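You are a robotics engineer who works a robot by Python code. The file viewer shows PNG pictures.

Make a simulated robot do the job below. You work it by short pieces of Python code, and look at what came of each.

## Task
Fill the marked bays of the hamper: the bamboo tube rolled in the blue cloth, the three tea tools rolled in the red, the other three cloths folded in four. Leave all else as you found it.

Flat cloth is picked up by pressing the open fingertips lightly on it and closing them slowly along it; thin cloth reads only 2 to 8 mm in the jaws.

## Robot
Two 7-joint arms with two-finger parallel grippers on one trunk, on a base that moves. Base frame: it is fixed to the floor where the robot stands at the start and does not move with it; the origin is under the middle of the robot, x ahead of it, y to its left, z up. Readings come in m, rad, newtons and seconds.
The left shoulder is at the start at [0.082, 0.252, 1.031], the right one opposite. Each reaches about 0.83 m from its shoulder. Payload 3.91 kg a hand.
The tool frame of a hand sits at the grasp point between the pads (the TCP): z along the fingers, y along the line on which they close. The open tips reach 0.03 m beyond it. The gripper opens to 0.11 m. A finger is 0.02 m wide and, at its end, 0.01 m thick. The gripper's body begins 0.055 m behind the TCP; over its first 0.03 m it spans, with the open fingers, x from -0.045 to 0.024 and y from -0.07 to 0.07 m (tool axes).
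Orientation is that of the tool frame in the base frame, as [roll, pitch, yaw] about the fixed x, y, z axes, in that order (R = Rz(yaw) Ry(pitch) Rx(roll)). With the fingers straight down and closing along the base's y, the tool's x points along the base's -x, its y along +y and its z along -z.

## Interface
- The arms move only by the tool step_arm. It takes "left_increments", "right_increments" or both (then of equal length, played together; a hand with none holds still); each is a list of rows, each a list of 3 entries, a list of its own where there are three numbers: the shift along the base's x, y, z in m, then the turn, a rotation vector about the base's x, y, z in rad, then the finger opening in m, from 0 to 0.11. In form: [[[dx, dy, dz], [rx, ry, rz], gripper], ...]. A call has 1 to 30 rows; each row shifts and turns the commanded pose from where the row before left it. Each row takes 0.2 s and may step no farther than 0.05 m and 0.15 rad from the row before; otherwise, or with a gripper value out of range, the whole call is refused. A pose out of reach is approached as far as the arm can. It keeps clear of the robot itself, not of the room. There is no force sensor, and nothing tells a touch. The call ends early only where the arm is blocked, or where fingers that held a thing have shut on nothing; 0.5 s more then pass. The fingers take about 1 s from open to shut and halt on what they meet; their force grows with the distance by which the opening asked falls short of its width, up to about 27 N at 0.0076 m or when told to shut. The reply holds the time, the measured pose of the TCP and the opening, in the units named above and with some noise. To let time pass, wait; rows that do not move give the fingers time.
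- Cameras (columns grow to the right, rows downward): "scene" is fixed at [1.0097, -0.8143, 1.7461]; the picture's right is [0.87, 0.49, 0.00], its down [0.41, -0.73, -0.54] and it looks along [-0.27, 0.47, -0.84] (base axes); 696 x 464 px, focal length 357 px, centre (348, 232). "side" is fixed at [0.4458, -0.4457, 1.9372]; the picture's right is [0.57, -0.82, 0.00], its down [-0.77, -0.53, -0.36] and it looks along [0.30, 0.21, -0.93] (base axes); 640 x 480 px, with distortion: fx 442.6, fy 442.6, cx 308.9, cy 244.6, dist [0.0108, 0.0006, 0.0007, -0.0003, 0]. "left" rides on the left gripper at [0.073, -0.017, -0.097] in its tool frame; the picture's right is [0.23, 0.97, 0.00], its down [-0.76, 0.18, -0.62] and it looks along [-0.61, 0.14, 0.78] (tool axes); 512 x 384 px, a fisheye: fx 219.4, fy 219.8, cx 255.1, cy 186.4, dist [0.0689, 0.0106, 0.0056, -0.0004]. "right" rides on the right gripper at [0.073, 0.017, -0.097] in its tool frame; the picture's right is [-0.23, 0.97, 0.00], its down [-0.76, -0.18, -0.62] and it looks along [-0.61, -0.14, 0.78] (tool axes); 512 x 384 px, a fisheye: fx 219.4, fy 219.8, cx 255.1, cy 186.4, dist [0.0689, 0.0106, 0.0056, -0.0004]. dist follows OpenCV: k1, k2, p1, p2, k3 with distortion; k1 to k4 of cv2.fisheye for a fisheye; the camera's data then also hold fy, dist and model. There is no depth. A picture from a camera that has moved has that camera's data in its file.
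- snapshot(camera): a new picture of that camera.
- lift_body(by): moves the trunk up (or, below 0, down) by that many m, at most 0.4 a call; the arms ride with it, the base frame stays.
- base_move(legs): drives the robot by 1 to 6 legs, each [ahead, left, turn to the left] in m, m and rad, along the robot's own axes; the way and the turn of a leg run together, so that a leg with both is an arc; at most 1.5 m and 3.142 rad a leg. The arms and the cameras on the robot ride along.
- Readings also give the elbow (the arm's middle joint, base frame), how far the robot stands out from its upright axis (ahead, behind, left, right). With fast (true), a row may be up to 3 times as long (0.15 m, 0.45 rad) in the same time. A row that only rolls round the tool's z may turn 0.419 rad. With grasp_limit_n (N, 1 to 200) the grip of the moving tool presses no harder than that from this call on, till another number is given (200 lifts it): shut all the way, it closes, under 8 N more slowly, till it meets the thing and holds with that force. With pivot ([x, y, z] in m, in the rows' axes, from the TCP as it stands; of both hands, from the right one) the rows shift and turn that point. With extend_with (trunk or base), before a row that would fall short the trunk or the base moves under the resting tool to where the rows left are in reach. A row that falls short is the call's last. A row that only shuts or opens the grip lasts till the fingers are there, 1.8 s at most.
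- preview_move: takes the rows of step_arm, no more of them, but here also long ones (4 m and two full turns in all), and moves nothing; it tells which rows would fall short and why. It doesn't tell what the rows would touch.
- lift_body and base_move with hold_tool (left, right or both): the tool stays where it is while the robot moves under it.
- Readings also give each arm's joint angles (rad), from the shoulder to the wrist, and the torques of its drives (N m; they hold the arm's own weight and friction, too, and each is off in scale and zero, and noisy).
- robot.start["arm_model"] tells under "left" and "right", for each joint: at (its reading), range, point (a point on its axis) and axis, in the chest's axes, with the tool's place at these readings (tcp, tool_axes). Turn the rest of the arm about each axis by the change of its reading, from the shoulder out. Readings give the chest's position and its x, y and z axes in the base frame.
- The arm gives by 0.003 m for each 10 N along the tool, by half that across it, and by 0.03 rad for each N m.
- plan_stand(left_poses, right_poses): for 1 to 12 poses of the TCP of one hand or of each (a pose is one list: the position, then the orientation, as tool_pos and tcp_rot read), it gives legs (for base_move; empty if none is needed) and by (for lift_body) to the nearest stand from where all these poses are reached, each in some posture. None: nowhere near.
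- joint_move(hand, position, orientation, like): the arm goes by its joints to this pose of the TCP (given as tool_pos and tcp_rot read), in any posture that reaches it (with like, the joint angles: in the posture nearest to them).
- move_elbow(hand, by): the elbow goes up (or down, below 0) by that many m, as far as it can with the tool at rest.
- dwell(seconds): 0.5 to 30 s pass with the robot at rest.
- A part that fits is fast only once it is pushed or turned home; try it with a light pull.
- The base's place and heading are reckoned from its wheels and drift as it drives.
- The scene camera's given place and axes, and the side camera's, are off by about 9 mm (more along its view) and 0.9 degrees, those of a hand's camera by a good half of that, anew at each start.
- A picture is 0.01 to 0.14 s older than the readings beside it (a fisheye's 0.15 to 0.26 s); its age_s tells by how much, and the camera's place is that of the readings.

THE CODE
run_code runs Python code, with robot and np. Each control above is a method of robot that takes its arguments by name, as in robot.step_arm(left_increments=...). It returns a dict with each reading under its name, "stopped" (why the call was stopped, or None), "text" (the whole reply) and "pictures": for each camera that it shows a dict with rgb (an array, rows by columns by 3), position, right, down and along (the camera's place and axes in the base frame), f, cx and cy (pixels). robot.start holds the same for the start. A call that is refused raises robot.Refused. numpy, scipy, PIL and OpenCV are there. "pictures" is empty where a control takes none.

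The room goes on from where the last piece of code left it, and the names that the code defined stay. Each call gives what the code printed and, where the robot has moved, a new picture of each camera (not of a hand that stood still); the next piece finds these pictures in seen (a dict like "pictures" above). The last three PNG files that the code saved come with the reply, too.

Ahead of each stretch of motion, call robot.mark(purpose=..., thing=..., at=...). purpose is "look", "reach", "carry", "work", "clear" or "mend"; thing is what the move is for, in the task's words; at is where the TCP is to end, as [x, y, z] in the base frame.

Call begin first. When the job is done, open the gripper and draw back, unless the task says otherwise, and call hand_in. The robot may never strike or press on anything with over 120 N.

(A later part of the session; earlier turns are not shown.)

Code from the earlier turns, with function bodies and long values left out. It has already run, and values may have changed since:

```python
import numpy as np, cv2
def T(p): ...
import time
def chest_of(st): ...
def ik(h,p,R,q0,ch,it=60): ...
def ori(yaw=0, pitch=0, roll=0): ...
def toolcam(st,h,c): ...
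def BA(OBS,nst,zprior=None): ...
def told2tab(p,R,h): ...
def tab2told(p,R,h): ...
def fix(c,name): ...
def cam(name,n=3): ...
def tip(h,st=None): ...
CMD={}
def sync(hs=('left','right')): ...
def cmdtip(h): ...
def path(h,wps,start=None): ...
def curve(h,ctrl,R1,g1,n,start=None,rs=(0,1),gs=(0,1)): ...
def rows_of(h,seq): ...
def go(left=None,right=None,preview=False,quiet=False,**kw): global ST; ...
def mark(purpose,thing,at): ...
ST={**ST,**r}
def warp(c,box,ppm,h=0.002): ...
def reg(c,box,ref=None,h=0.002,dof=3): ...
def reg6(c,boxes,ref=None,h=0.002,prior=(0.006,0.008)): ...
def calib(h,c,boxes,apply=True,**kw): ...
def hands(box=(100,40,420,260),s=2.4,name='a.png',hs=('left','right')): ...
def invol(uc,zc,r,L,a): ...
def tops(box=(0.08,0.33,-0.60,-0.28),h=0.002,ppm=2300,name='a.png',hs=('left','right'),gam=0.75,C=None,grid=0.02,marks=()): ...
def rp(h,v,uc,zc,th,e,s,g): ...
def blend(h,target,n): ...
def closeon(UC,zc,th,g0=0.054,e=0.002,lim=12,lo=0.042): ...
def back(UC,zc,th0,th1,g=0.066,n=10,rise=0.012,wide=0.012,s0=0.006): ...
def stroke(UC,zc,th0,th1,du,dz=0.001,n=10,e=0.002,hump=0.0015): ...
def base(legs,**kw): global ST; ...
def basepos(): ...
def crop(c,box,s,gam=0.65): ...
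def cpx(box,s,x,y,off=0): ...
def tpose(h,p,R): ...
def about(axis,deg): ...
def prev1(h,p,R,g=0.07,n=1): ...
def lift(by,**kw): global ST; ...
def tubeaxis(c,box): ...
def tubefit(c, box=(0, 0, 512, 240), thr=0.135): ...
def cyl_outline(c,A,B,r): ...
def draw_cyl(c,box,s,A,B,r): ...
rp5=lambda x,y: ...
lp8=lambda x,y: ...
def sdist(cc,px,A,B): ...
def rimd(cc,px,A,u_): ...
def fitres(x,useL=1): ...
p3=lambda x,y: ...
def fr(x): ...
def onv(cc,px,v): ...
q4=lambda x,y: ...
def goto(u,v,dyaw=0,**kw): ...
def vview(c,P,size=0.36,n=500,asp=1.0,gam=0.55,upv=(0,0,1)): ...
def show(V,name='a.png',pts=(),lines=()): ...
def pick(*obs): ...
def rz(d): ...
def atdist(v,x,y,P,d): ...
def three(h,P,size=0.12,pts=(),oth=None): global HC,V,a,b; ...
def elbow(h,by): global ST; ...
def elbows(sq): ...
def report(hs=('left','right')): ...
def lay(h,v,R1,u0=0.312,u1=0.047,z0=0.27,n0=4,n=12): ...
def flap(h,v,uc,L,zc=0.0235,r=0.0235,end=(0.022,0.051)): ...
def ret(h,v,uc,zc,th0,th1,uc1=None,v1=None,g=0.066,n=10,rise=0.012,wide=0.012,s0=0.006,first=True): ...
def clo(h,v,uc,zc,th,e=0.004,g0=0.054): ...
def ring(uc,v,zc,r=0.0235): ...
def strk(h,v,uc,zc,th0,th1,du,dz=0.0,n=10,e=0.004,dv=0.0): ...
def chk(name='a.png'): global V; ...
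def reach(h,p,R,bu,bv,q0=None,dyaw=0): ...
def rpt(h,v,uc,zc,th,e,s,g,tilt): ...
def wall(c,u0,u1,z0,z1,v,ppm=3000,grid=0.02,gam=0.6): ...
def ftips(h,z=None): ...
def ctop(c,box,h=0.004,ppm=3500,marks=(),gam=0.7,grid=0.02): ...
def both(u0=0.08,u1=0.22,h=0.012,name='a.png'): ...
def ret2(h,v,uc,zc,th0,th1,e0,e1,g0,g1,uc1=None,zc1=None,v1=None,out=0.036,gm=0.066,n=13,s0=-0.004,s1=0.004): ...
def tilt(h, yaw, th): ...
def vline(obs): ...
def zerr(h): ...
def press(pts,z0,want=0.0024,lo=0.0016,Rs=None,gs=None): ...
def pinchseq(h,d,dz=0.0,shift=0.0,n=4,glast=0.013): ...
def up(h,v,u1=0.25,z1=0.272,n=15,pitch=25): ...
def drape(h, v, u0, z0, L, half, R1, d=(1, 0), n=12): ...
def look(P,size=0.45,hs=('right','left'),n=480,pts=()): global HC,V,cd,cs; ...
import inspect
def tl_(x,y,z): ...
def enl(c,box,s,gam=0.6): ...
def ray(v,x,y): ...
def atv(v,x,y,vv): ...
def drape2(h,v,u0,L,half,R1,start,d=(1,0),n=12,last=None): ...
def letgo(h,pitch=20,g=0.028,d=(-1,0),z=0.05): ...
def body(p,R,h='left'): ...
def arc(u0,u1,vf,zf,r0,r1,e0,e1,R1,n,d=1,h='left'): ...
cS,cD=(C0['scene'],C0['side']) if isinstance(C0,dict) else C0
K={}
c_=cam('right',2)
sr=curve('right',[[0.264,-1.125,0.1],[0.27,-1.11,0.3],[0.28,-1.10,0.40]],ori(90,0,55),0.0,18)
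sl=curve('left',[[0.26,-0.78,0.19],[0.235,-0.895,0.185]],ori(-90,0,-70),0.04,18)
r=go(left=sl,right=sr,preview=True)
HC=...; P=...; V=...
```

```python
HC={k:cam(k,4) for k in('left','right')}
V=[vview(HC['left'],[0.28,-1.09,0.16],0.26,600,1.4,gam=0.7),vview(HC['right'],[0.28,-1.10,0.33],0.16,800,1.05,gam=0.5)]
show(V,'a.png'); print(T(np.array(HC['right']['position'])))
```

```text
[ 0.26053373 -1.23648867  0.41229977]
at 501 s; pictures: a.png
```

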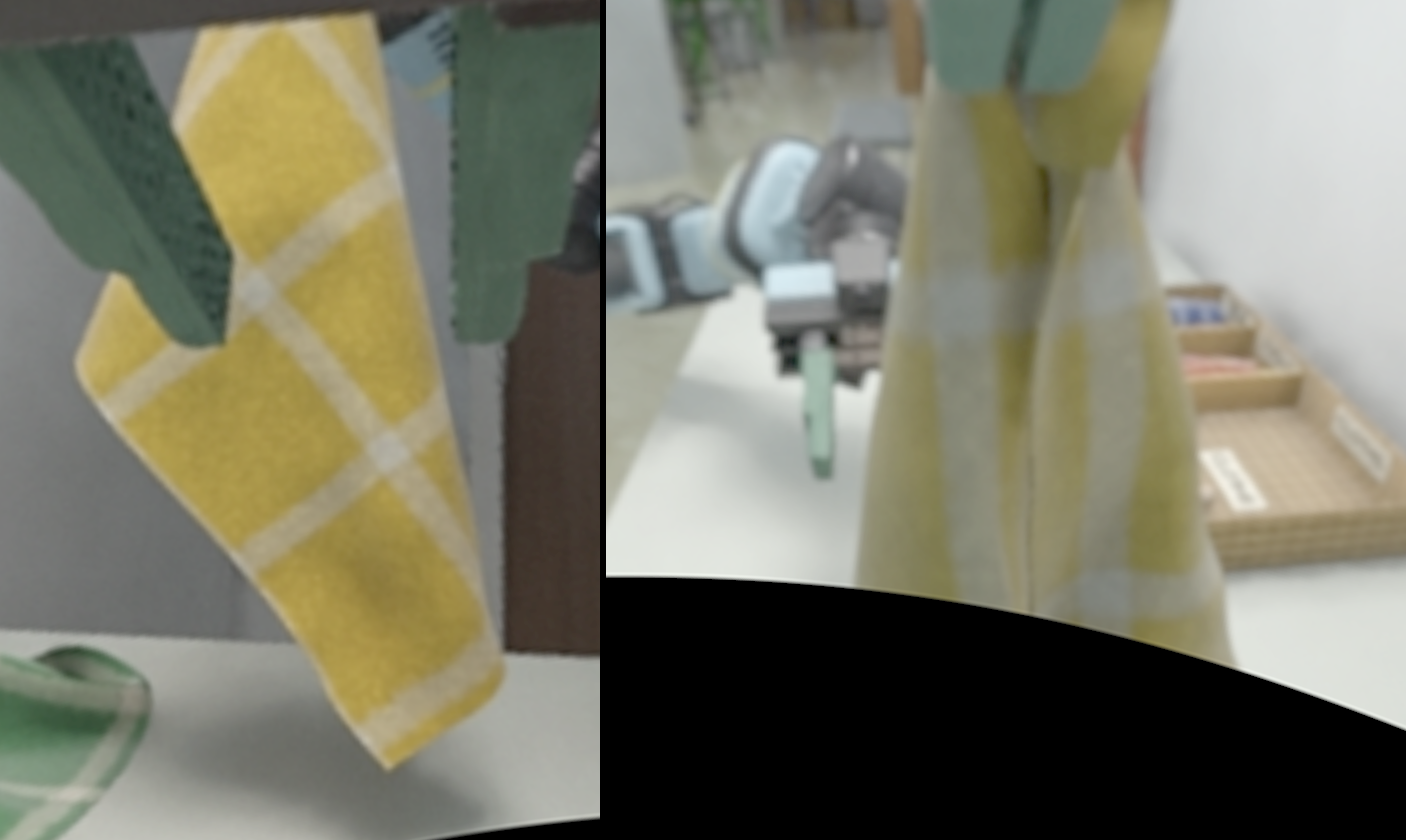

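```python
cs=cam('scene',6)
V=[vview(HC['left'],[0.28,-1.09,0.16],0.26,600,1.4,gam=0.7),vview(cs,[0.26,-1.09,0.2],0.3,800,1.05,gam=0.6)]
show(V,'a.png')
for vv in(-1.05,-1.07,-1.09):
    print(vv,[atv(V[0],x,y,vv).round(3) for x,y in[(390,770),(503,680),(78,365),(385,452),(255,295),(250,560)]])
```

```text
-1.05 [array([ 0.238, -1.05 ,  0.029]), array([ 0.196, -1.05 ,  0.065]), array([ 0.363, -1.05 ,  0.182]), array([ 0.24 , -1.05 ,  0.148]), array([ 0.29 , -1.05 ,  0.209]), array([ 0.292, -1.05 ,  0.106])]
-1.07 [array([ 0.239, -1.07 ,  0.02 ]), array([ 0.195, -1.07 ,  0.059]), array([ 0.373, -1.07 ,  0.183]), array([ 0.241, -1.07 ,  0.147]), array([ 0.295, -1.07 ,  0.211]), array([ 0.297, -1.07 ,  0.102])]
-1.09 [array([ 0.241, -1.09 ,  0.011]), array([ 0.194, -1.09 ,  0.052]), array([ 0.383, -1.09 ,  0.185]), array([ 0.243, -1.09 ,  0.146]), array([ 0.3  , -1.09 ,  0.214]), array([ 0.302, -1.09 ,  0.098])]
at 501 s; pictures: a.png
```

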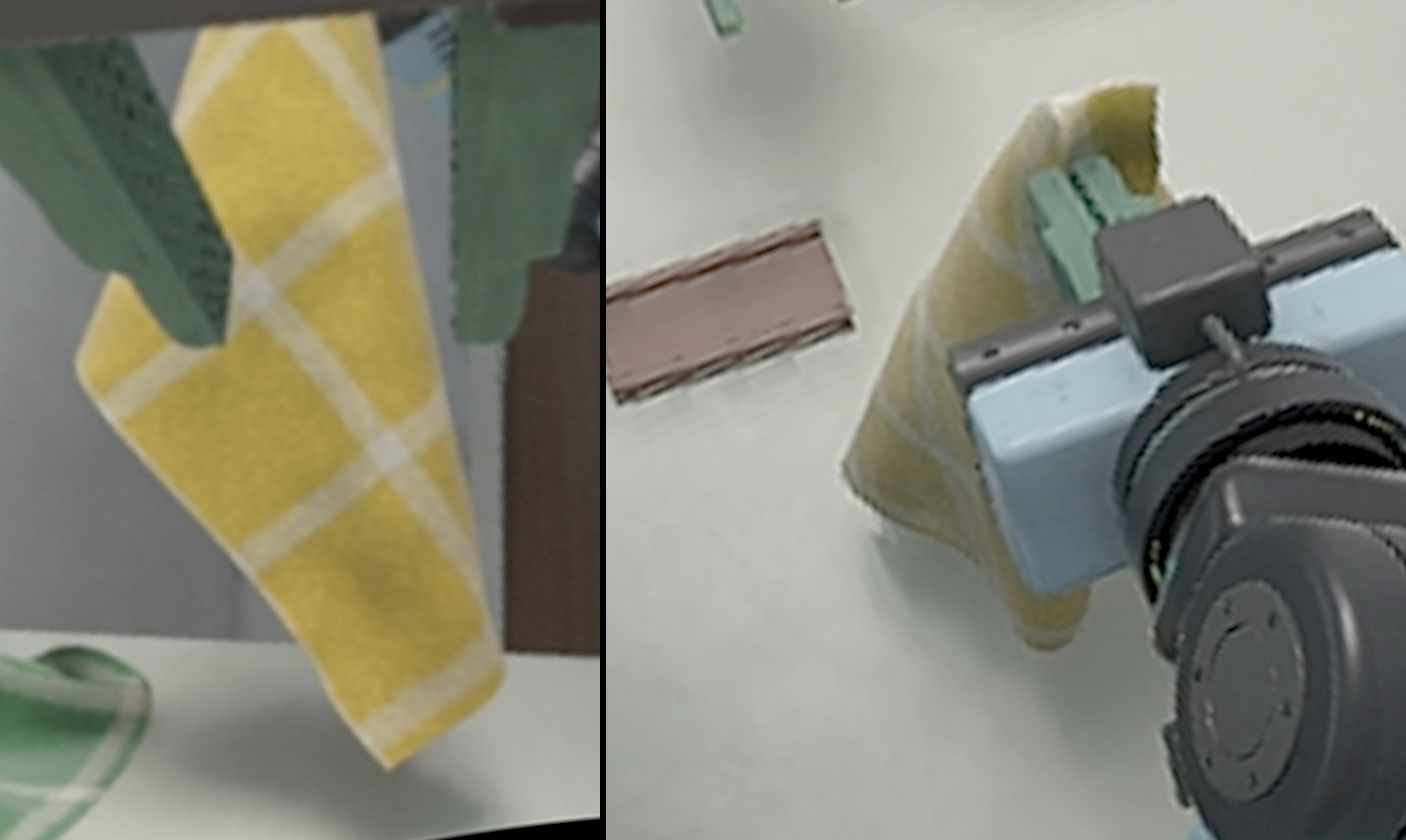

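```python
pr=np.array([0.325,-1.075,0.555]); Rr=rz(-45)@ori(90,0,70)
Cp=pr+rz(-45)@np.array([-0.042,0.045,-0.37]); Rl=rz(45)@ori(-90,0,-104)
pre=Cp+[0,0,0.016]-Rl[:,2]*0.07; print(Cp,pre)
sr=curve('right',[[0.29,-1.09,0.50],pr],Rr,0.0,14); sl=curve('left',[[0.25,-0.92,0.19],pre],Rl,0.04,14)
elbows({'left':sl,'right':sr}); r=go(left=sl,right=sr,preview=True); print(body(pre,Rl)[:,2].min())
q=np.array(ST['left_joint angles']); ch=chest_of(ST)
for (p_,R_,g_) in rows_of('left',sl)[1]: q,e,pp=ik('left',p_,R_,q,ch,25)
print([T(x).round(2) for x in pp])
```

```text
[ 0.32712132 -1.01348171  0.185     ] [ 0.27909413 -0.96545452  0.18406547]
left lowest elbow (model) [-0.02 -0.59 -0.05] end elbow [-0.02 -0.59 -0.05] end q [ 0.89  0.48 -0.58  2.43  0.21 -0.52  0.42] ik err 0.000
right lowest elbow (model) [ 0.1  -1.45  0.34] end elbow [ 0.07 -1.41  0.42] end q [ 2.9   0.67 -1.3   1.57  1.81 -1.08  0.4 ] ik err 0.000
left rows 14 max step 0.008 0.070
right rows 14 max step 0.015 0.059
every row is in reach
0.05074761034047348
[array([-0.13, -0.8 ,  0.23]), array([-0.13, -0.73,  0.23]), array([-0.1 , -0.68,  0.15]), array([-0.02, -0.59, -0.05]), array([ 0.04, -0.65, -0.  ]), array([ 0.12, -0.79,  0.13]), array([ 0.16, -0.83,  0.15])]
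at 501 s; pictures: scene, side
```

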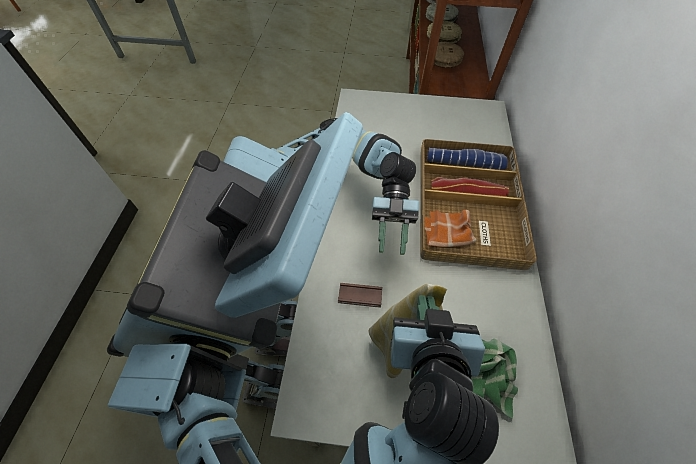

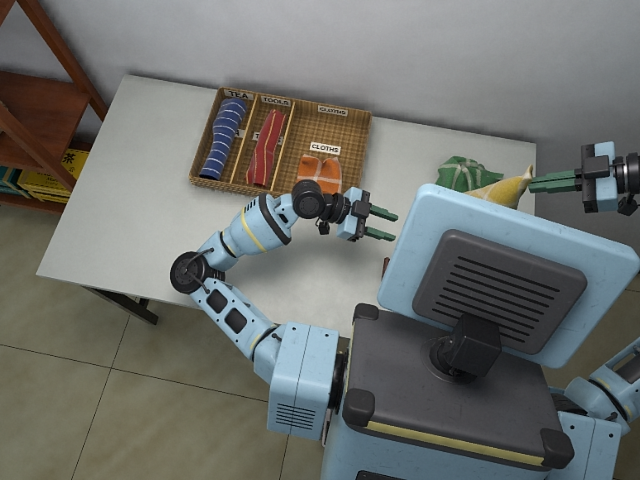

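```python
def simarm(h,sq,q=None):
    q=np.array(ST[h+'_joint angles']) if q is None else q; ch=chest_of(ST); lo=9; em=0
    for (p_,R_,g_) in rows_of(h,sq)[1]:
        q,e,pp=ik(h,p_,R_,q,ch,25); lo=min(lo,T(pp[3])[2]); em=max(em,e)
    return q,em,lo,T(pp[3])
for a_,Cq,up_ in[(20,[0.33,-1.10,0.20],-100),(25,[0.35,-1.12,0.22],-102),(30,[0.38,-1.12,0.22],-102),(15,[0.33,-1.12,0.22],-102),(0,[0.30,-1.14,0.22],-102),(20,[0.33,-1.10,0.20],-90)]:
    Cq=np.array(Cq); Rl=rz(a_)@ori(-90,0,up_); pre=Cq+[0,0,0.016]-Rl[:,2]*0.07
    sl=curve('left',[[0.25,-0.95,0.2],pre],Rl,0.04,14); sl+=path('left',[(Cq+[0,0,0.016],None,None,3)],start=sl[-1])
    q,e,lo,el=simarm('left',sl)
    pr=Cq-rz(a_-90)@np.array([-0.042,0.045,-0.37]); Rr=rz(a_-90)@ori(90,0,70)
    sr=curve('right',[[0.29,-1.12,0.50],pr],Rr,0.0,14); q2,e2,lo2,el2=simarm('right',sr)
    print(a_,Cq,up_,'L',q.round(2),'%.3f lo %.2f'%(e,lo),el.round(2),'| R',pr.round(2),q2.round(2),'%.3f'%e2)
```

```text
20 [ 0.33 -1.1   0.2 ] -100 L [ 1.52  0.4  -0.96  1.94  1.03 -0.29  0.04] 0.000 lo 0.05 [ 0.13 -0.62  0.05] | R [ 0.3  -1.15  0.57] [ 2.96  0.72 -1.19  1.7   1.48 -1.45  0.78] 0.000
25 [ 0.35 -1.12  0.22] -102 L [ 1.49  0.27 -0.9   1.89  0.75 -0.36  0.22] 0.000 lo 0.03 [ 0.14 -0.66  0.04] | R [ 0.33 -1.18  0.59] [ 2.95  0.73 -1.21  1.54  1.58 -1.37  0.56] 0.000
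30 [ 0.38 -1.12  0.22] -102 L [ 1.48  0.22 -0.86  1.82  0.62 -0.38  0.27] 0.000 lo 0.02 [ 0.14 -0.67  0.04] | R [ 0.36 -1.18  0.59] [ 2.93  0.72 -1.27  1.41  1.67 -1.26  0.39] 0.000
15 [ 0.33 -1.12  0.22] -102 L [ 1.9   0.47 -1.37  1.85  1.75  0.08 -0.4 ] 0.000 lo 0.08 [ 0.17 -0.6   0.16] | R [ 0.3  -1.17  0.59] [ 2.96  0.68 -1.12  1.64  1.42 -1.57  0.78] 0.000
0 [ 0.3  -1.14  0.22] -102 L [ 1.59  0.28 -0.94  1.73  2.12 -0.48 -0.95] 0.000 lo 0.05 [ 0.15 -0.66  0.07] | R [ 0.26 -1.18  0.59] [ 2.96  0.57 -1.    1.71  1.24 -1.92  0.97] 0.000
20 [ 0.33 -1.1   0.2 ] -90 L [ 1.7   0.46 -1.06  1.96  0.99 -0.42  0.25] 0.000 lo 0.10 [ 0.15 -0.6   0.1 ] | R [ 0.3  -1.15  0.57] [ 2.96  0.72 -1.19  1.7   1.48 -1.45  0.78] 0.000
at 501 s; pictures: none, as the robot has not moved
```

```python
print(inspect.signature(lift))
for dzt in(0.15,0.2):
  for a_,Cq,up_ in[(45,[0.34,-1.03,0.23],-104),(35,[0.33,-1.05,0.23],-104),(30,[0.33,-1.07,0.25],-104)]:
    Cq=np.array(Cq)-[0,0,dzt]; Rl=rz(a_)@ori(-90,0,up_); pre=Cq+[0,0,0.016]-Rl[:,2]*0.07
    sl=curve('left',[[0.25,-0.93,0.12],pre],Rl,0.04,14); sl+=path('left',[(Cq+[0,0,0.016],None,None,3)],start=sl[-1])
    q,e,lo,el=simarm('left',sl)
    pr=Cq-rz(a_-90)@np.array([-0.042,0.045,-0.37]); Rr=rz(a_-90)@ori(90,0,65)
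    sr=curve('right',[pr],Rr,0.0,14); q2,e2,lo2,el2=simarm('right',sr)
    print(dzt,a_,Cq,up_,'L',q.round(2),'%.3f lo %.2f'%(e,lo+dzt),el.round(2),'| R',pr.round(2),q2.round(2),'%.3f'%e2)
```

```text
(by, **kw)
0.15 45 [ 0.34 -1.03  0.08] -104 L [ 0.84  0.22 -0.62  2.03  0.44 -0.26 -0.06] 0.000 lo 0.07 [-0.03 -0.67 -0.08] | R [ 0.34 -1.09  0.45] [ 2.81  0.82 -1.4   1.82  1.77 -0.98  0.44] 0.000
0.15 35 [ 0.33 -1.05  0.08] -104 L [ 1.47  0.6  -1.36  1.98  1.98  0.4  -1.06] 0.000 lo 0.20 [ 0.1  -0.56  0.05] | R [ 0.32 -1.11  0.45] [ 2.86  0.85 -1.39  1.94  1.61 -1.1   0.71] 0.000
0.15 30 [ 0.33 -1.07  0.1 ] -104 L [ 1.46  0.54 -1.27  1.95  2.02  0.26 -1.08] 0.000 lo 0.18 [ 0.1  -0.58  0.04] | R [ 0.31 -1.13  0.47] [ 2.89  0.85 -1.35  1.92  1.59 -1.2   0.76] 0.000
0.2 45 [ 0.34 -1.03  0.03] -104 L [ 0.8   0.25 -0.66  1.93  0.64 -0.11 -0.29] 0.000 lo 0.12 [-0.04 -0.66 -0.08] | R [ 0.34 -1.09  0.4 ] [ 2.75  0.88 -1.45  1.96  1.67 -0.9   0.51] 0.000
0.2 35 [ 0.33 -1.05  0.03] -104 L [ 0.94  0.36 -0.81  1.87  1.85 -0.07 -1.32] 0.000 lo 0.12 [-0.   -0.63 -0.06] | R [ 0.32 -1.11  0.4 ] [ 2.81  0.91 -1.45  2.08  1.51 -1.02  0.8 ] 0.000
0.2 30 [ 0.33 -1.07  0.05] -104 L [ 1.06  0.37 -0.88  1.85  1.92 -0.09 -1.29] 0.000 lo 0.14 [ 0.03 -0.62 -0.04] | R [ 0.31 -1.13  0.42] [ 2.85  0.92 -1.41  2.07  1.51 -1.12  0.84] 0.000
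at 501 s; pictures: none, as the robot has not moved
```

```python
mark('carry','yellow cloth',[0.28,-1.10,0.60]); lift(0.2); report(); print(ST['chest_position'] if 'chest_position' in ST else [k for k in ST if 'chest' in k])
print(cmdtip('left')[0],cmdtip('right')[0])
```

```text
lift  None clock 504.0 chest [0.5164, -0.6377, 1.2435] [[0.8963, 0.3859, -0.2185], [-0.3955, 0.9185, 0.0], [0.2007, 0.0864, 0.9758]] [-0.492, 0.022] [0.54, 0.28, 0.54, 0.46]
left tip [ 0.2363 -0.8953  0.3832] err [0. 0. 0.] rot [0. 0. 0.] open 0.0398 q [ 1.06  0.71 -0.48  1.89  1.97 -1.26 -0.68] tau [16.1, 5.94, 7.85, 3.16, 0.36, 0.77] elbow [ 0.02 -0.52  0.29]
right tip [ 0.282  -1.1002  0.5981] err [0. 0. 0.] rot [0. 0. 0.] open 0.0018 q [ 1.82  0.45 -0.58  1.33  1.93 -1.74 -0.45] tau [18.32, -0.69, 4.79, 1.83, 0.31, 0.63] elbow [ 0.12 -1.36  0.47]
['chest position', 'chest axes']
[ 0.23634005 -0.89527251  0.38317272] [ 0.28196759 -1.10017947  0.59814277]
at 504 s; pictures: scene, right, left, side
```

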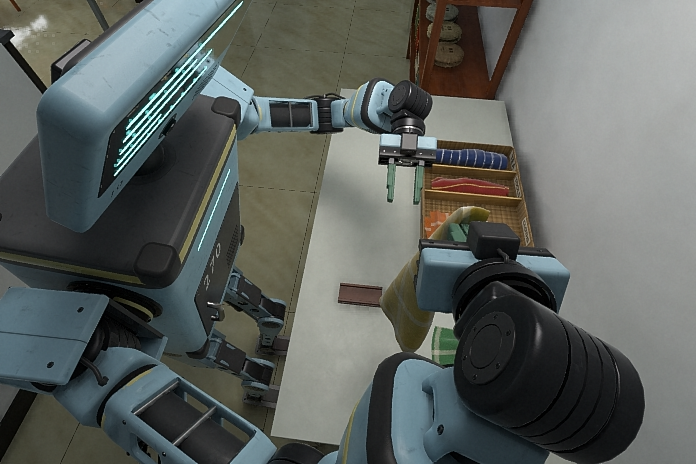

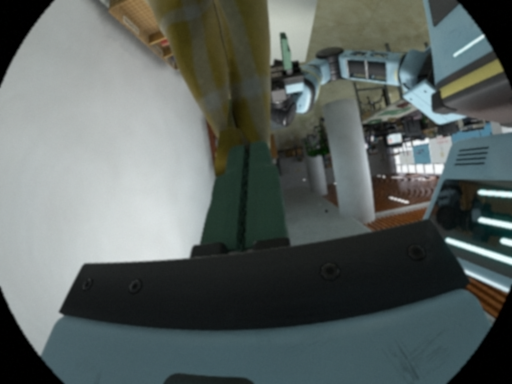

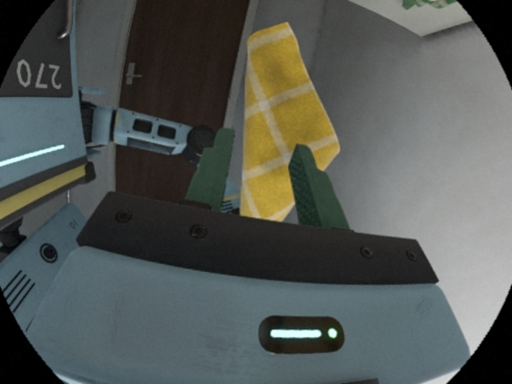

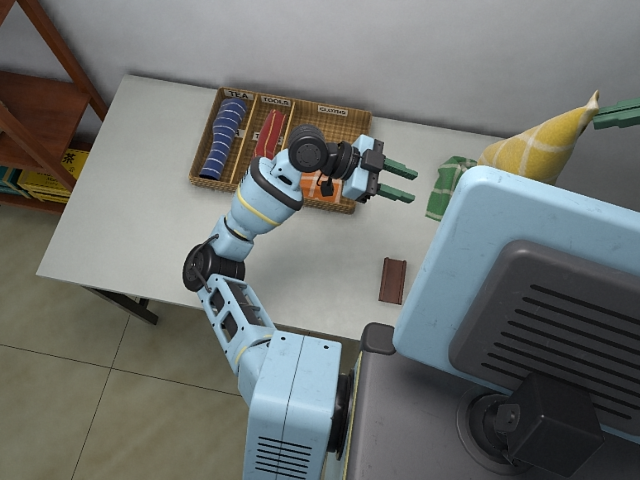

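```python
q=np.array(ST['left_joint angles']); ch=chest_of(ST)
p_,R_,g_=CMD['left']; q,e,pp=ik('left',p_,R_,q,ch,25); print([T(x).round(2) for x in pp])
for a_,Cq,up_ in[(45,[0.30,-1.03,0.24],-104),(35,[0.29,-1.05,0.24],-104),(40,[0.27,-1.04,0.25],-104),(40,[0.27,-1.04,0.25],-110)]:
    Cq=np.array(Cq); Rl=rz(a_)@ori(-90,0,up_); pre=Cq+[0,0,0.016]-Rl[:,2]*0.07
    sl=curve('left',[[0.23,-0.93,0.29],pre],Rl,0.04,14); sl+=path('left',[(Cq+[0,0,0.016],None,None,3)],start=sl[-1])
    q,e,lo,el=simarm('left',sl)
    pr=Cq-rz(a_-90)@np.array([-0.042,0.045,-0.37]); Rr=rz(a_-90)@ori(90,0,65)
    sr=curve('right',[pr],Rr,0.0,14); q2,e2,lo2,el2=simarm('right',sr)
    print(a_,Cq,up_,'L',q.round(2),'%.3f lo %.2f'%(e,lo),el.round(2),'| R',pr.round(2),q2.round(2),'%.3f'%e2)
```

```text
[array([-0.19, -0.8 ,  0.44]), array([-0.19, -0.73,  0.44]), array([-0.13, -0.66,  0.39]), array([ 0.02, -0.52,  0.29]), array([ 0.1 , -0.55,  0.34]), array([ 0.23, -0.66,  0.46]), array([ 0.23, -0.72,  0.44])]
45 [ 0.3  -1.03  0.24] -104 L [ 0.4   0.14 -0.54  1.87  1.18 -0.22 -0.9 ] 0.000 lo 0.12 [-0.11 -0.7   0.12] | R [ 0.3  -1.09  0.61] [ 1.79  0.62 -0.67  1.89  1.35 -1.4   0.43] 0.000
35 [ 0.29 -1.05  0.24] -104 L [ 0.46  0.17 -0.56  1.81  1.59 -0.33 -1.2 ] 0.000 lo 0.12 [-0.08 -0.69  0.13] | R [ 0.28 -1.11  0.61] [ 1.84  0.66 -0.7   2.02  1.25 -1.5   0.65] 0.000
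40 [ 0.27 -1.04  0.25] -104 L [ 0.38  0.17 -0.57  1.95  1.2  -0.27 -0.87] 0.000 lo 0.12 [-0.11 -0.68  0.12] | R [ 0.26 -1.1   0.62] [ 1.85  0.66 -0.68  2.01  1.33 -1.48  0.6 ] 0.000
40 [ 0.27 -1.04  0.25] -110 L [ 0.33  0.08 -0.49  1.88  1.73 -0.32 -1.48] 0.000 lo 0.11 [-0.13 -0.71  0.11] | R [ 0.26 -1.1   0.62] [ 1.85  0.66 -0.68  2.01  1.33 -1.48  0.6 ] 0.000
at 504 s; pictures: none, as the robot has not moved
```

```python
a_=40; Cq=np.array([0.28,-1.04,0.245]); Rl=rz(a_)@ori(-90,0,-106); pre=Cq+[0,0,0.016]-Rl[:,2]*0.08
sl=curve('left',[[0.21,-0.92,0.29],pre],Rl,0.04,14)
pr=Cq-rz(a_-90)@np.array([-0.042,0.045,-0.37]); Rr=rz(a_-90)@ori(90,0,58)
sr=curve('right',[pr],Rr,0.0,11)
r=go(left=sl,right=sr,preview=True)
if 'every row' in r['text']:
    mark('reach','yellow cloth',Cq); go(left=sl,right=sr); time.sleep(2.3)
    cs=cam('scene',3); cd=cam('side',3); HC={k:cam(k,2) for k in('left','right')}
    P=Cq+[0,0,0.05]
    V=[vview(HC['left'],P,0.2,500,1.4),vview(cs,P,0.3,500,1.4,gam=0.7),vview(cd,P,0.3,500,1.4,gam=0.7,upv=(1,0,0))]
    show(V,'a.png',pts=[Cq])
```

```text
left rows 14 max step 0.018 0.067
right rows 14 max step 0.004 0.080
every row is in reach
clock 509.8 wall 10
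left tip [ 0.2293 -0.9813  0.2412] err [-1.3 -0.2  2.3] rot [ 0.2 -0.1  0.1] open 0.0398 q [ 0.18  0.26 -0.44  2.04  1.74 -0.33 -1.41] tau [7.03, 0.71, 2.26, 7.95, 0.16, 0.17] elbow [-0.18 -0.65  0.11]
right tip [ 0.2709 -1.1011  0.6173] err [-1.6 -0.   2.3] rot [ 0.1 -0.   0.1] open 0.0018 q [ 1.92  0.61 -0.72  1.89  1.4  -1.56  0.55] tau [14.1, -0.09, 6.24, -1.21, -0.33, 0.75] elbow [ 0.09 -1.4   0.5 ]
at 511 s; pictures: scene, right, left, side, a.png
```

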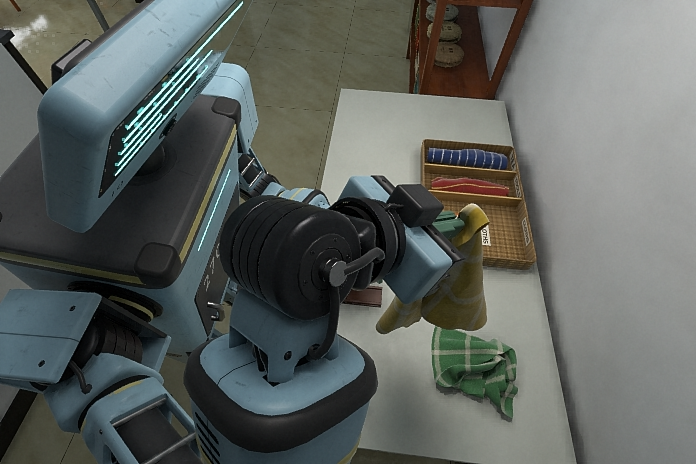

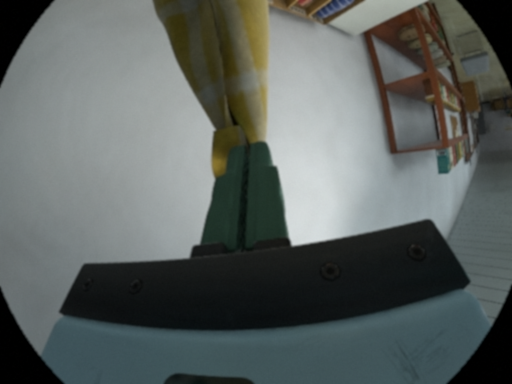

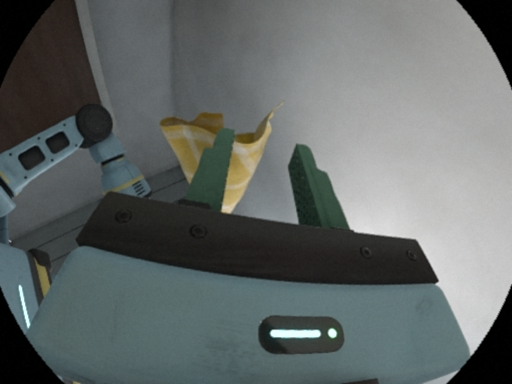

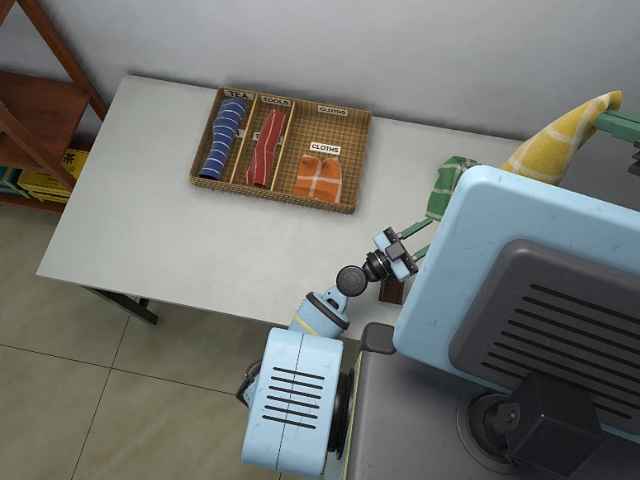

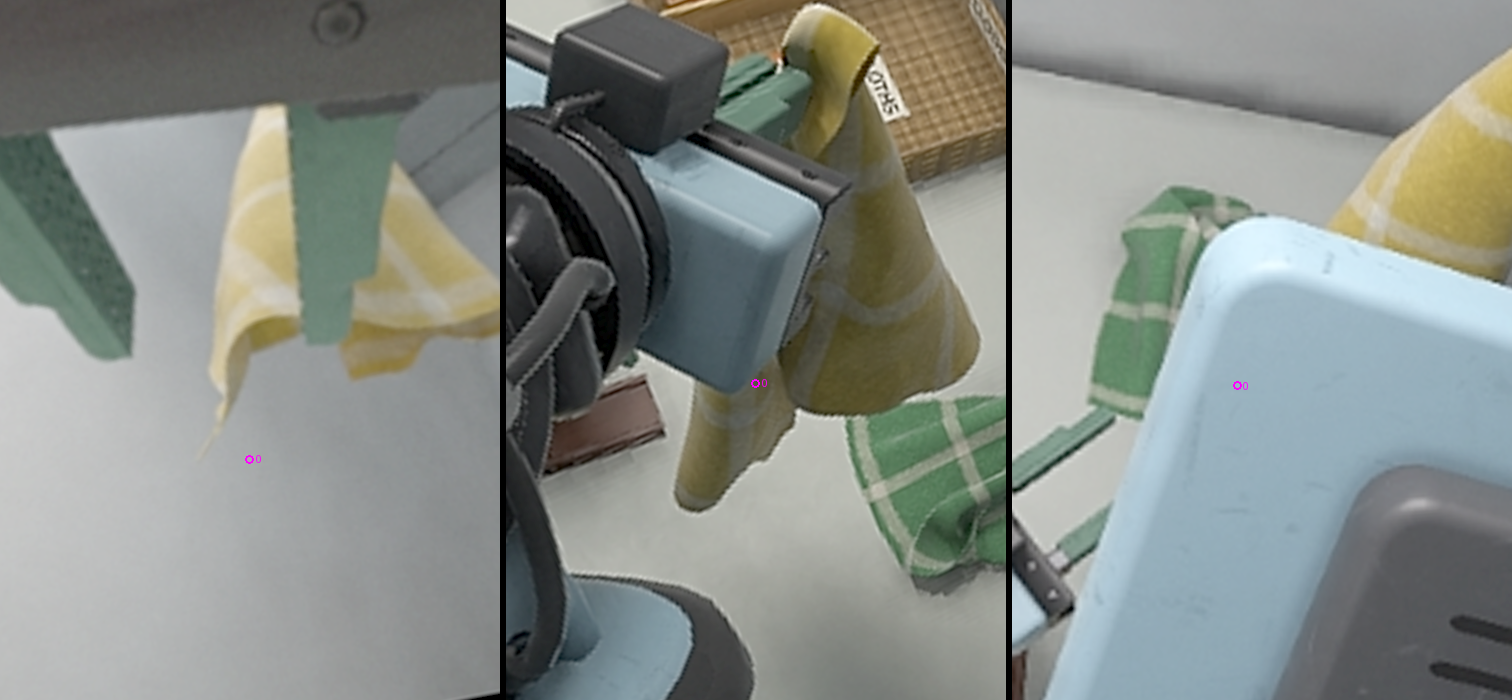

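```python
HC={k:cam(k,3) for k in('left',)}; cA=HC['left']
V=[vview(cA,Cq+[0,0,0.02],0.12,700,1.0)]; show(V,'a.png')
g_=(V[0]['rgb'].astype(int)); m=(g_[...,0]-g_[...,2])>18
ys,xs=np.nonzero(m); i=np.argmax(ys); print('lowest yellow px',xs[i],ys[i])
o,d=ray(V[0],xs[i],ys[i]); pr=tip('right')[0]
ts=np.linspace(0.1,0.3,400); X=o+ts[:,None]*d; k=np.argmin(np.abs(np.linalg.norm(X-pr,axis=1)-0.377)); C1=X[k]; print(C1.round(4),ts[k],d.round(2))
p0,R0_=tip('left'); print((R0_.T@(C1-p0)).round(4))
```

```text
lowest yellow px 278 392
[ 0.279  -1.0236  0.2486] 0.2067669172932331 [ 0.65 -0.54  0.54]
[0.0106 0.0108 0.0639]
at 511 s; pictures: a.png
```

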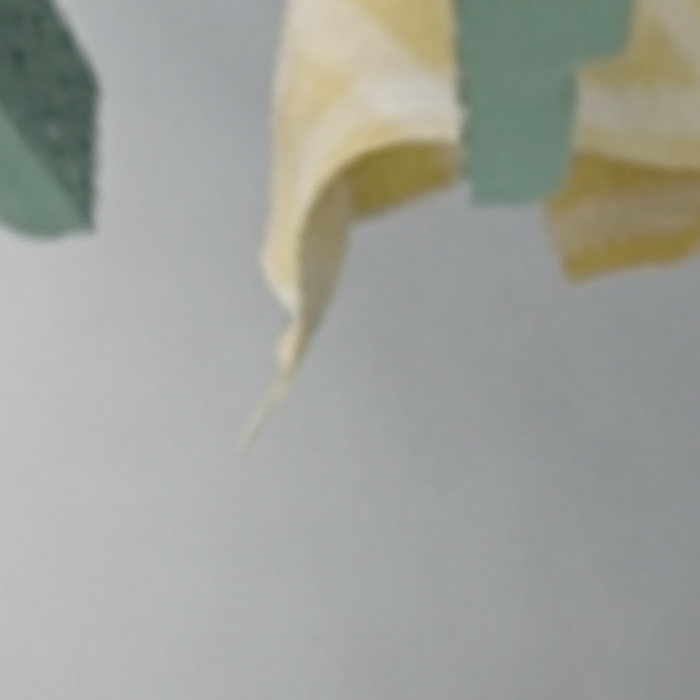

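```python
VA=V[0]; o,d=ray(VA,240,456)
X=o+ts[:,None]*d; k=np.argmin(np.abs(np.linalg.norm(X-pr,axis=1)-0.376)); C1=X[k]; loc=R0_.T@(C1-p0); print(C1.round(4),loc.round(4))
tg=p0+R0_@np.array([loc[0]-0.012,loc[1]-0.006,loc[2]-0.028])
go(left=path('left',[(tg,None,0.036,3)]))
cB=cam('left',3); V=[VA,vview(cB,C1+[0,0,0.02],0.12,700,1.0)]; show(V,'a.png',pts=[C1])
```

```text
[ 0.2989 -1.0323  0.2488] [0.0157 0.0204 0.0827]
clock 511.8 wall 3
left tip [ 0.2738 -1.0139  0.2553] err [-1.  -0.8  2.6] rot [ 0.2  0.  -0. ] open 0.0367 q [ 0.36  0.22 -0.53  1.92  1.63 -0.26 -1.27] tau [10.24, -0.86, 2.72, 7.46, 0.06, 0.31] elbow [-0.12 -0.67  0.12]
at 512 s; pictures: scene, left, side, a.png
```

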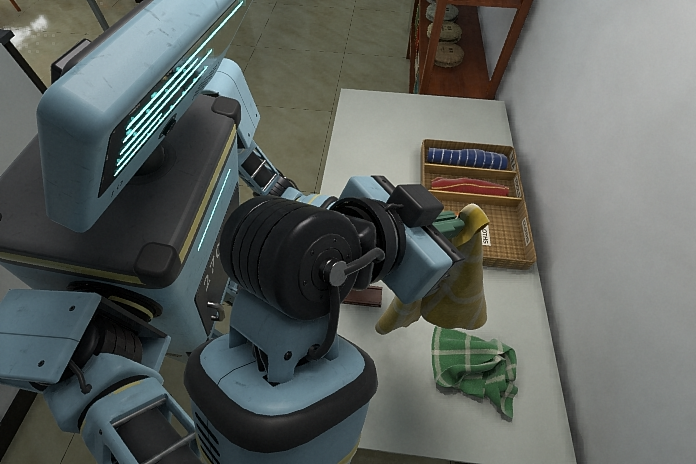

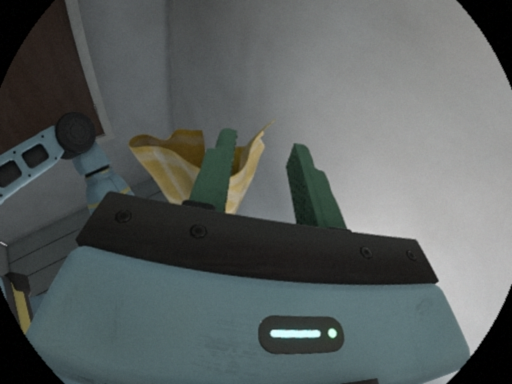

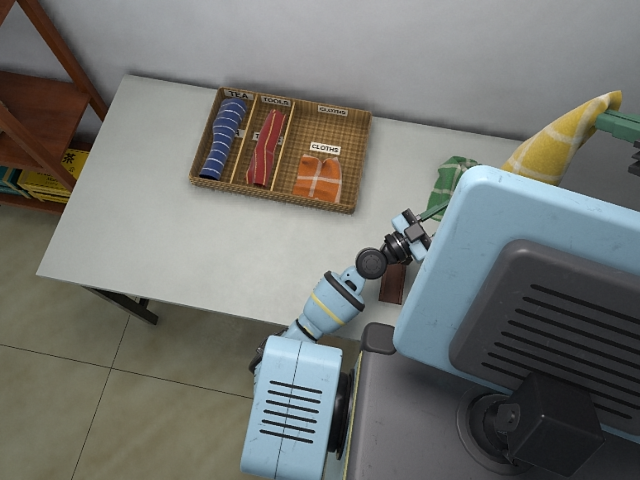

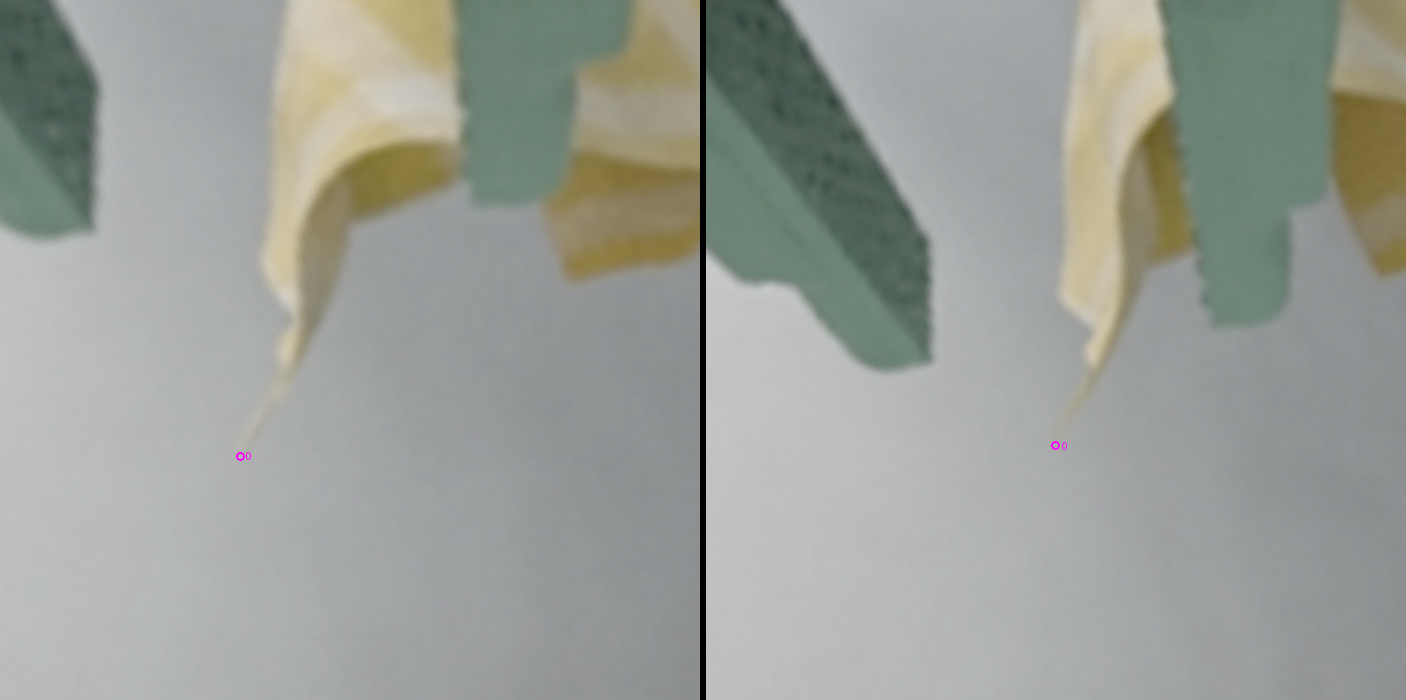

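```python
C2=pick((V[0],240,456),(V[1],1056,437))
k1=pick((V[0],281,352),(V[1],1088,356)); k2=pick((V[0],262,262),(V[1],1060,296)); k3=pick((V[0],572,282),(V[1],1381,277))
p0,R0_=tip('left')
for X_ in(C2,k1,k2,k3): print((R0_.T@(X_-p0)).round(4))
print(cmdtip('left')[0]-p0)
```

```text
[ 0.289  -1.0246  0.2417] [0. 0.]
[ 0.3127 -1.0518  0.2863] [0.0002 0.0002]
[ 0.3521 -1.0769  0.3456] [0.0005 0.0005]
[ 0.2726 -1.0978  0.3058] [0.0002 0.0002]
[0.018  0.0048 0.0136]
[-0.0151  0.0055  0.0604]
[-0.0599  0.0196  0.1195]
[-0.0313 -0.0548  0.075 ]
[ 0.00102093  0.00081299 -0.00260426]
at 512 s; pictures: none, as the robot has not moved
```

```python
pc=cmdtip('left')[0]
tg=pc+R0_@np.array([-0.001,0.007,0.029])
go(left=path('left',[(tg,None,0.03,3),(None,None,0.012,2),(tg+R0_@np.array([0,0,1e-4]),None,0.0,1),(tg,None,0.0,2)]))
cB=cam('left',3); V=[vview(cB,tip('left')[0],0.12,700,1.0)]; show(V,'a.png')
```

```text
clock 515.0 wall 8
left tip [ 0.2969 -1.0303  0.2638] err [-1.  -0.5  2.2] rot [ 0.2 -0.   0.2] open 0.0018 q [ 0.44  0.19 -0.56  1.84  1.58 -0.24 -1.21] tau [11.56, -0.92, 3.03, 7.52, 0.1, 0.28] elbow [-0.09 -0.68  0.13]
at 515 s; pictures: scene, left, side, a.png
```

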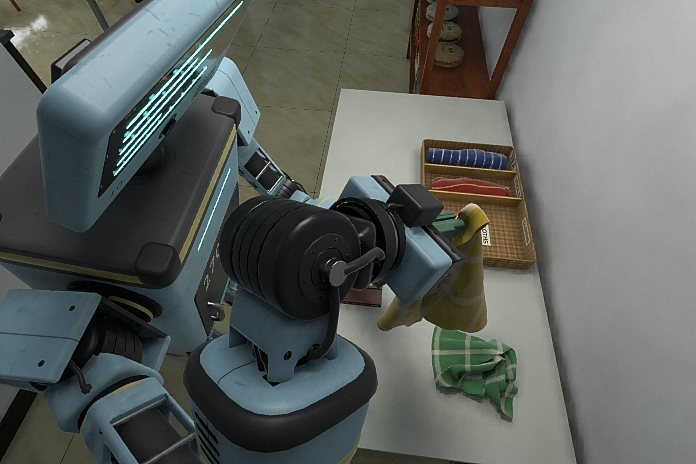

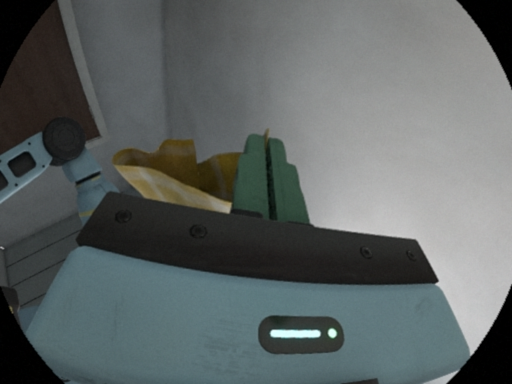

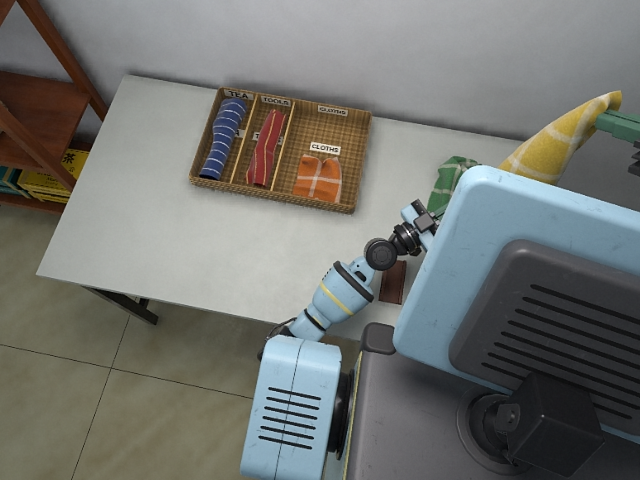

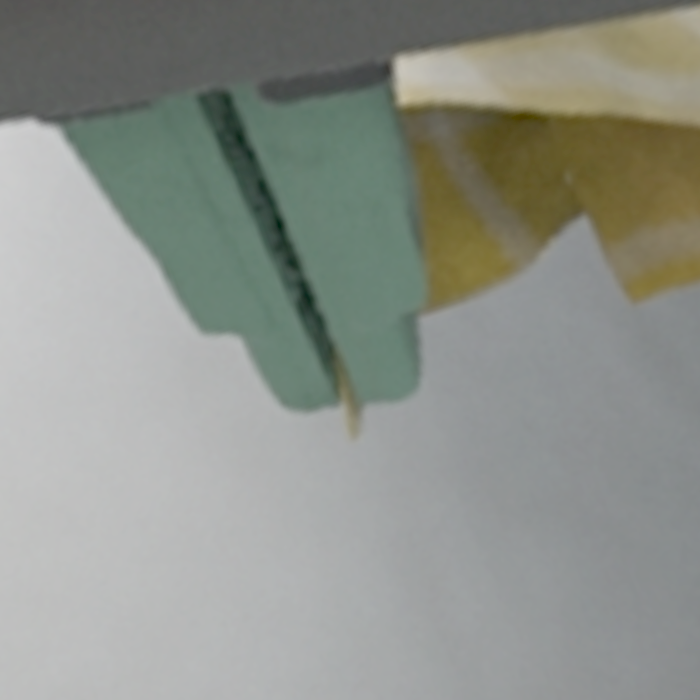

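```python
sl=curve('left',[[0.30,-0.97,0.29],[0.29,-0.93,0.42],[0.28,-0.95,0.50]],ori(-90,10,-12),0.0,22)
sr=curve('right',[[0.27,-1.24,0.60],[0.265,-1.29,0.42],[0.26,-1.14,0.27]],ori(90,0,70),0.0,22)
print(np.round([np.linalg.norm(a_[0]-b_[0]) for a_,b_ in zip(sl,sr)],3))
for h,s_ in(('left',sl),('right',sr)): q,e,lo,el=simarm(h,s_); print(h,q.round(2),e,lo,el.round(2))
r=go(left=sl,right=sr,preview=True)
```

```text
[0.36  0.359 0.356 0.352 0.347 0.34  0.332 0.322 0.312 0.301 0.291 0.282
 0.276 0.273 0.271 0.272 0.275 0.279 0.283 0.288 0.293 0.299]
left [ 1.97  0.24 -0.95  1.39  1.55 -1.99 -0.37] 0.00018982776945238806 0.13177339683920963 [ 0.13 -0.67  0.52]
right [ 0.82  0.72 -0.44  1.73  1.97 -1.3  -1.03] 7.816524803278845e-06 0.24292278996671324 [-0.02 -1.44  0.24]
left rows 22 max step 0.018 0.077
right rows 22 max step 0.027 0.041
every row is in reach
at 515 s; pictures: scene, side
```

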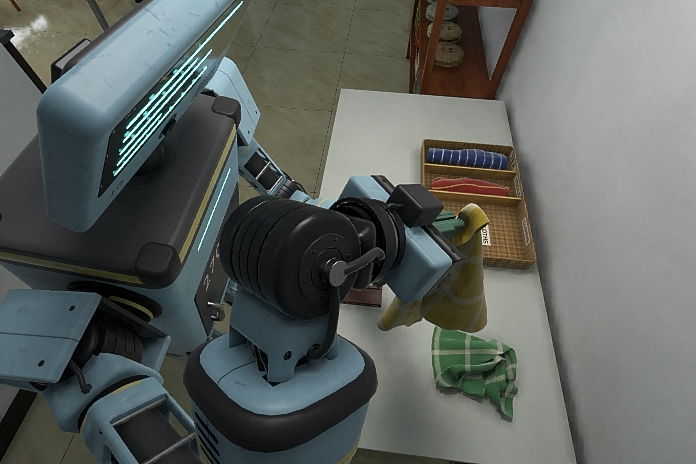

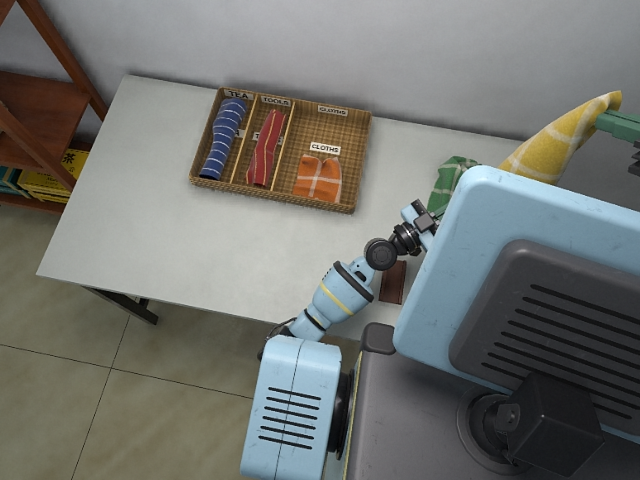

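```python
sl=curve('left',[[0.30,-0.97,0.29],[0.29,-0.93,0.42],[0.28,-0.95,0.485]],ori(-90,10,-22),0.0,22)
sr=curve('right',[[0.27,-1.24,0.60],[0.265,-1.29,0.40],[0.26,-1.13,0.235]],ori(90,0,70),0.0,22)
sr+=path('right',[(None,None,0.04,3)],start=sr[-1])
mark('carry','yellow cloth',sl[-1][0]); go(left=sl,right=sr); time.sleep(2.3)
cs=cam('scene',3); cd=cam('side',3); HC={k:cam(k,2) for k in('left','right')}
P=[0.28,-0.97,0.27]
V=[vview(HC['right'],P,0.32,500,1.4),vview(cs,P,0.32,500,1.4,gam=0.7),vview(HC['left'],P,0.22,500,1.4,gam=0.6)]
show(V,'a.png')
```

```text
clock 520.8 wall 23
left tip [ 0.2786 -0.9511  0.4877] err [-1.4 -1.1  2.7] rot [ 0.4 -0.1  0. ] open 0.0018 q [ 1.86  0.31 -0.85  1.51  1.55 -1.9  -0.33] tau [18.93, 1.36, 7.22, 0.53, -0.06, 0.35] elbow [ 0.13 -0.65  0.48]
right tip [ 0.258  -1.1308  0.2373] err [-2.  -0.8  2.3] rot [ 0.2 -0.2 -0.3] open 0.0398 q [ 0.77  0.7  -0.46  1.72  1.94 -1.26 -1.09] tau [13.4, 5.67, 6.64, 4.85, 0.76, 0.41] elbow [-0.03 -1.43  0.23]
at 525 s; pictures: scene, right, left, side, a.png
```

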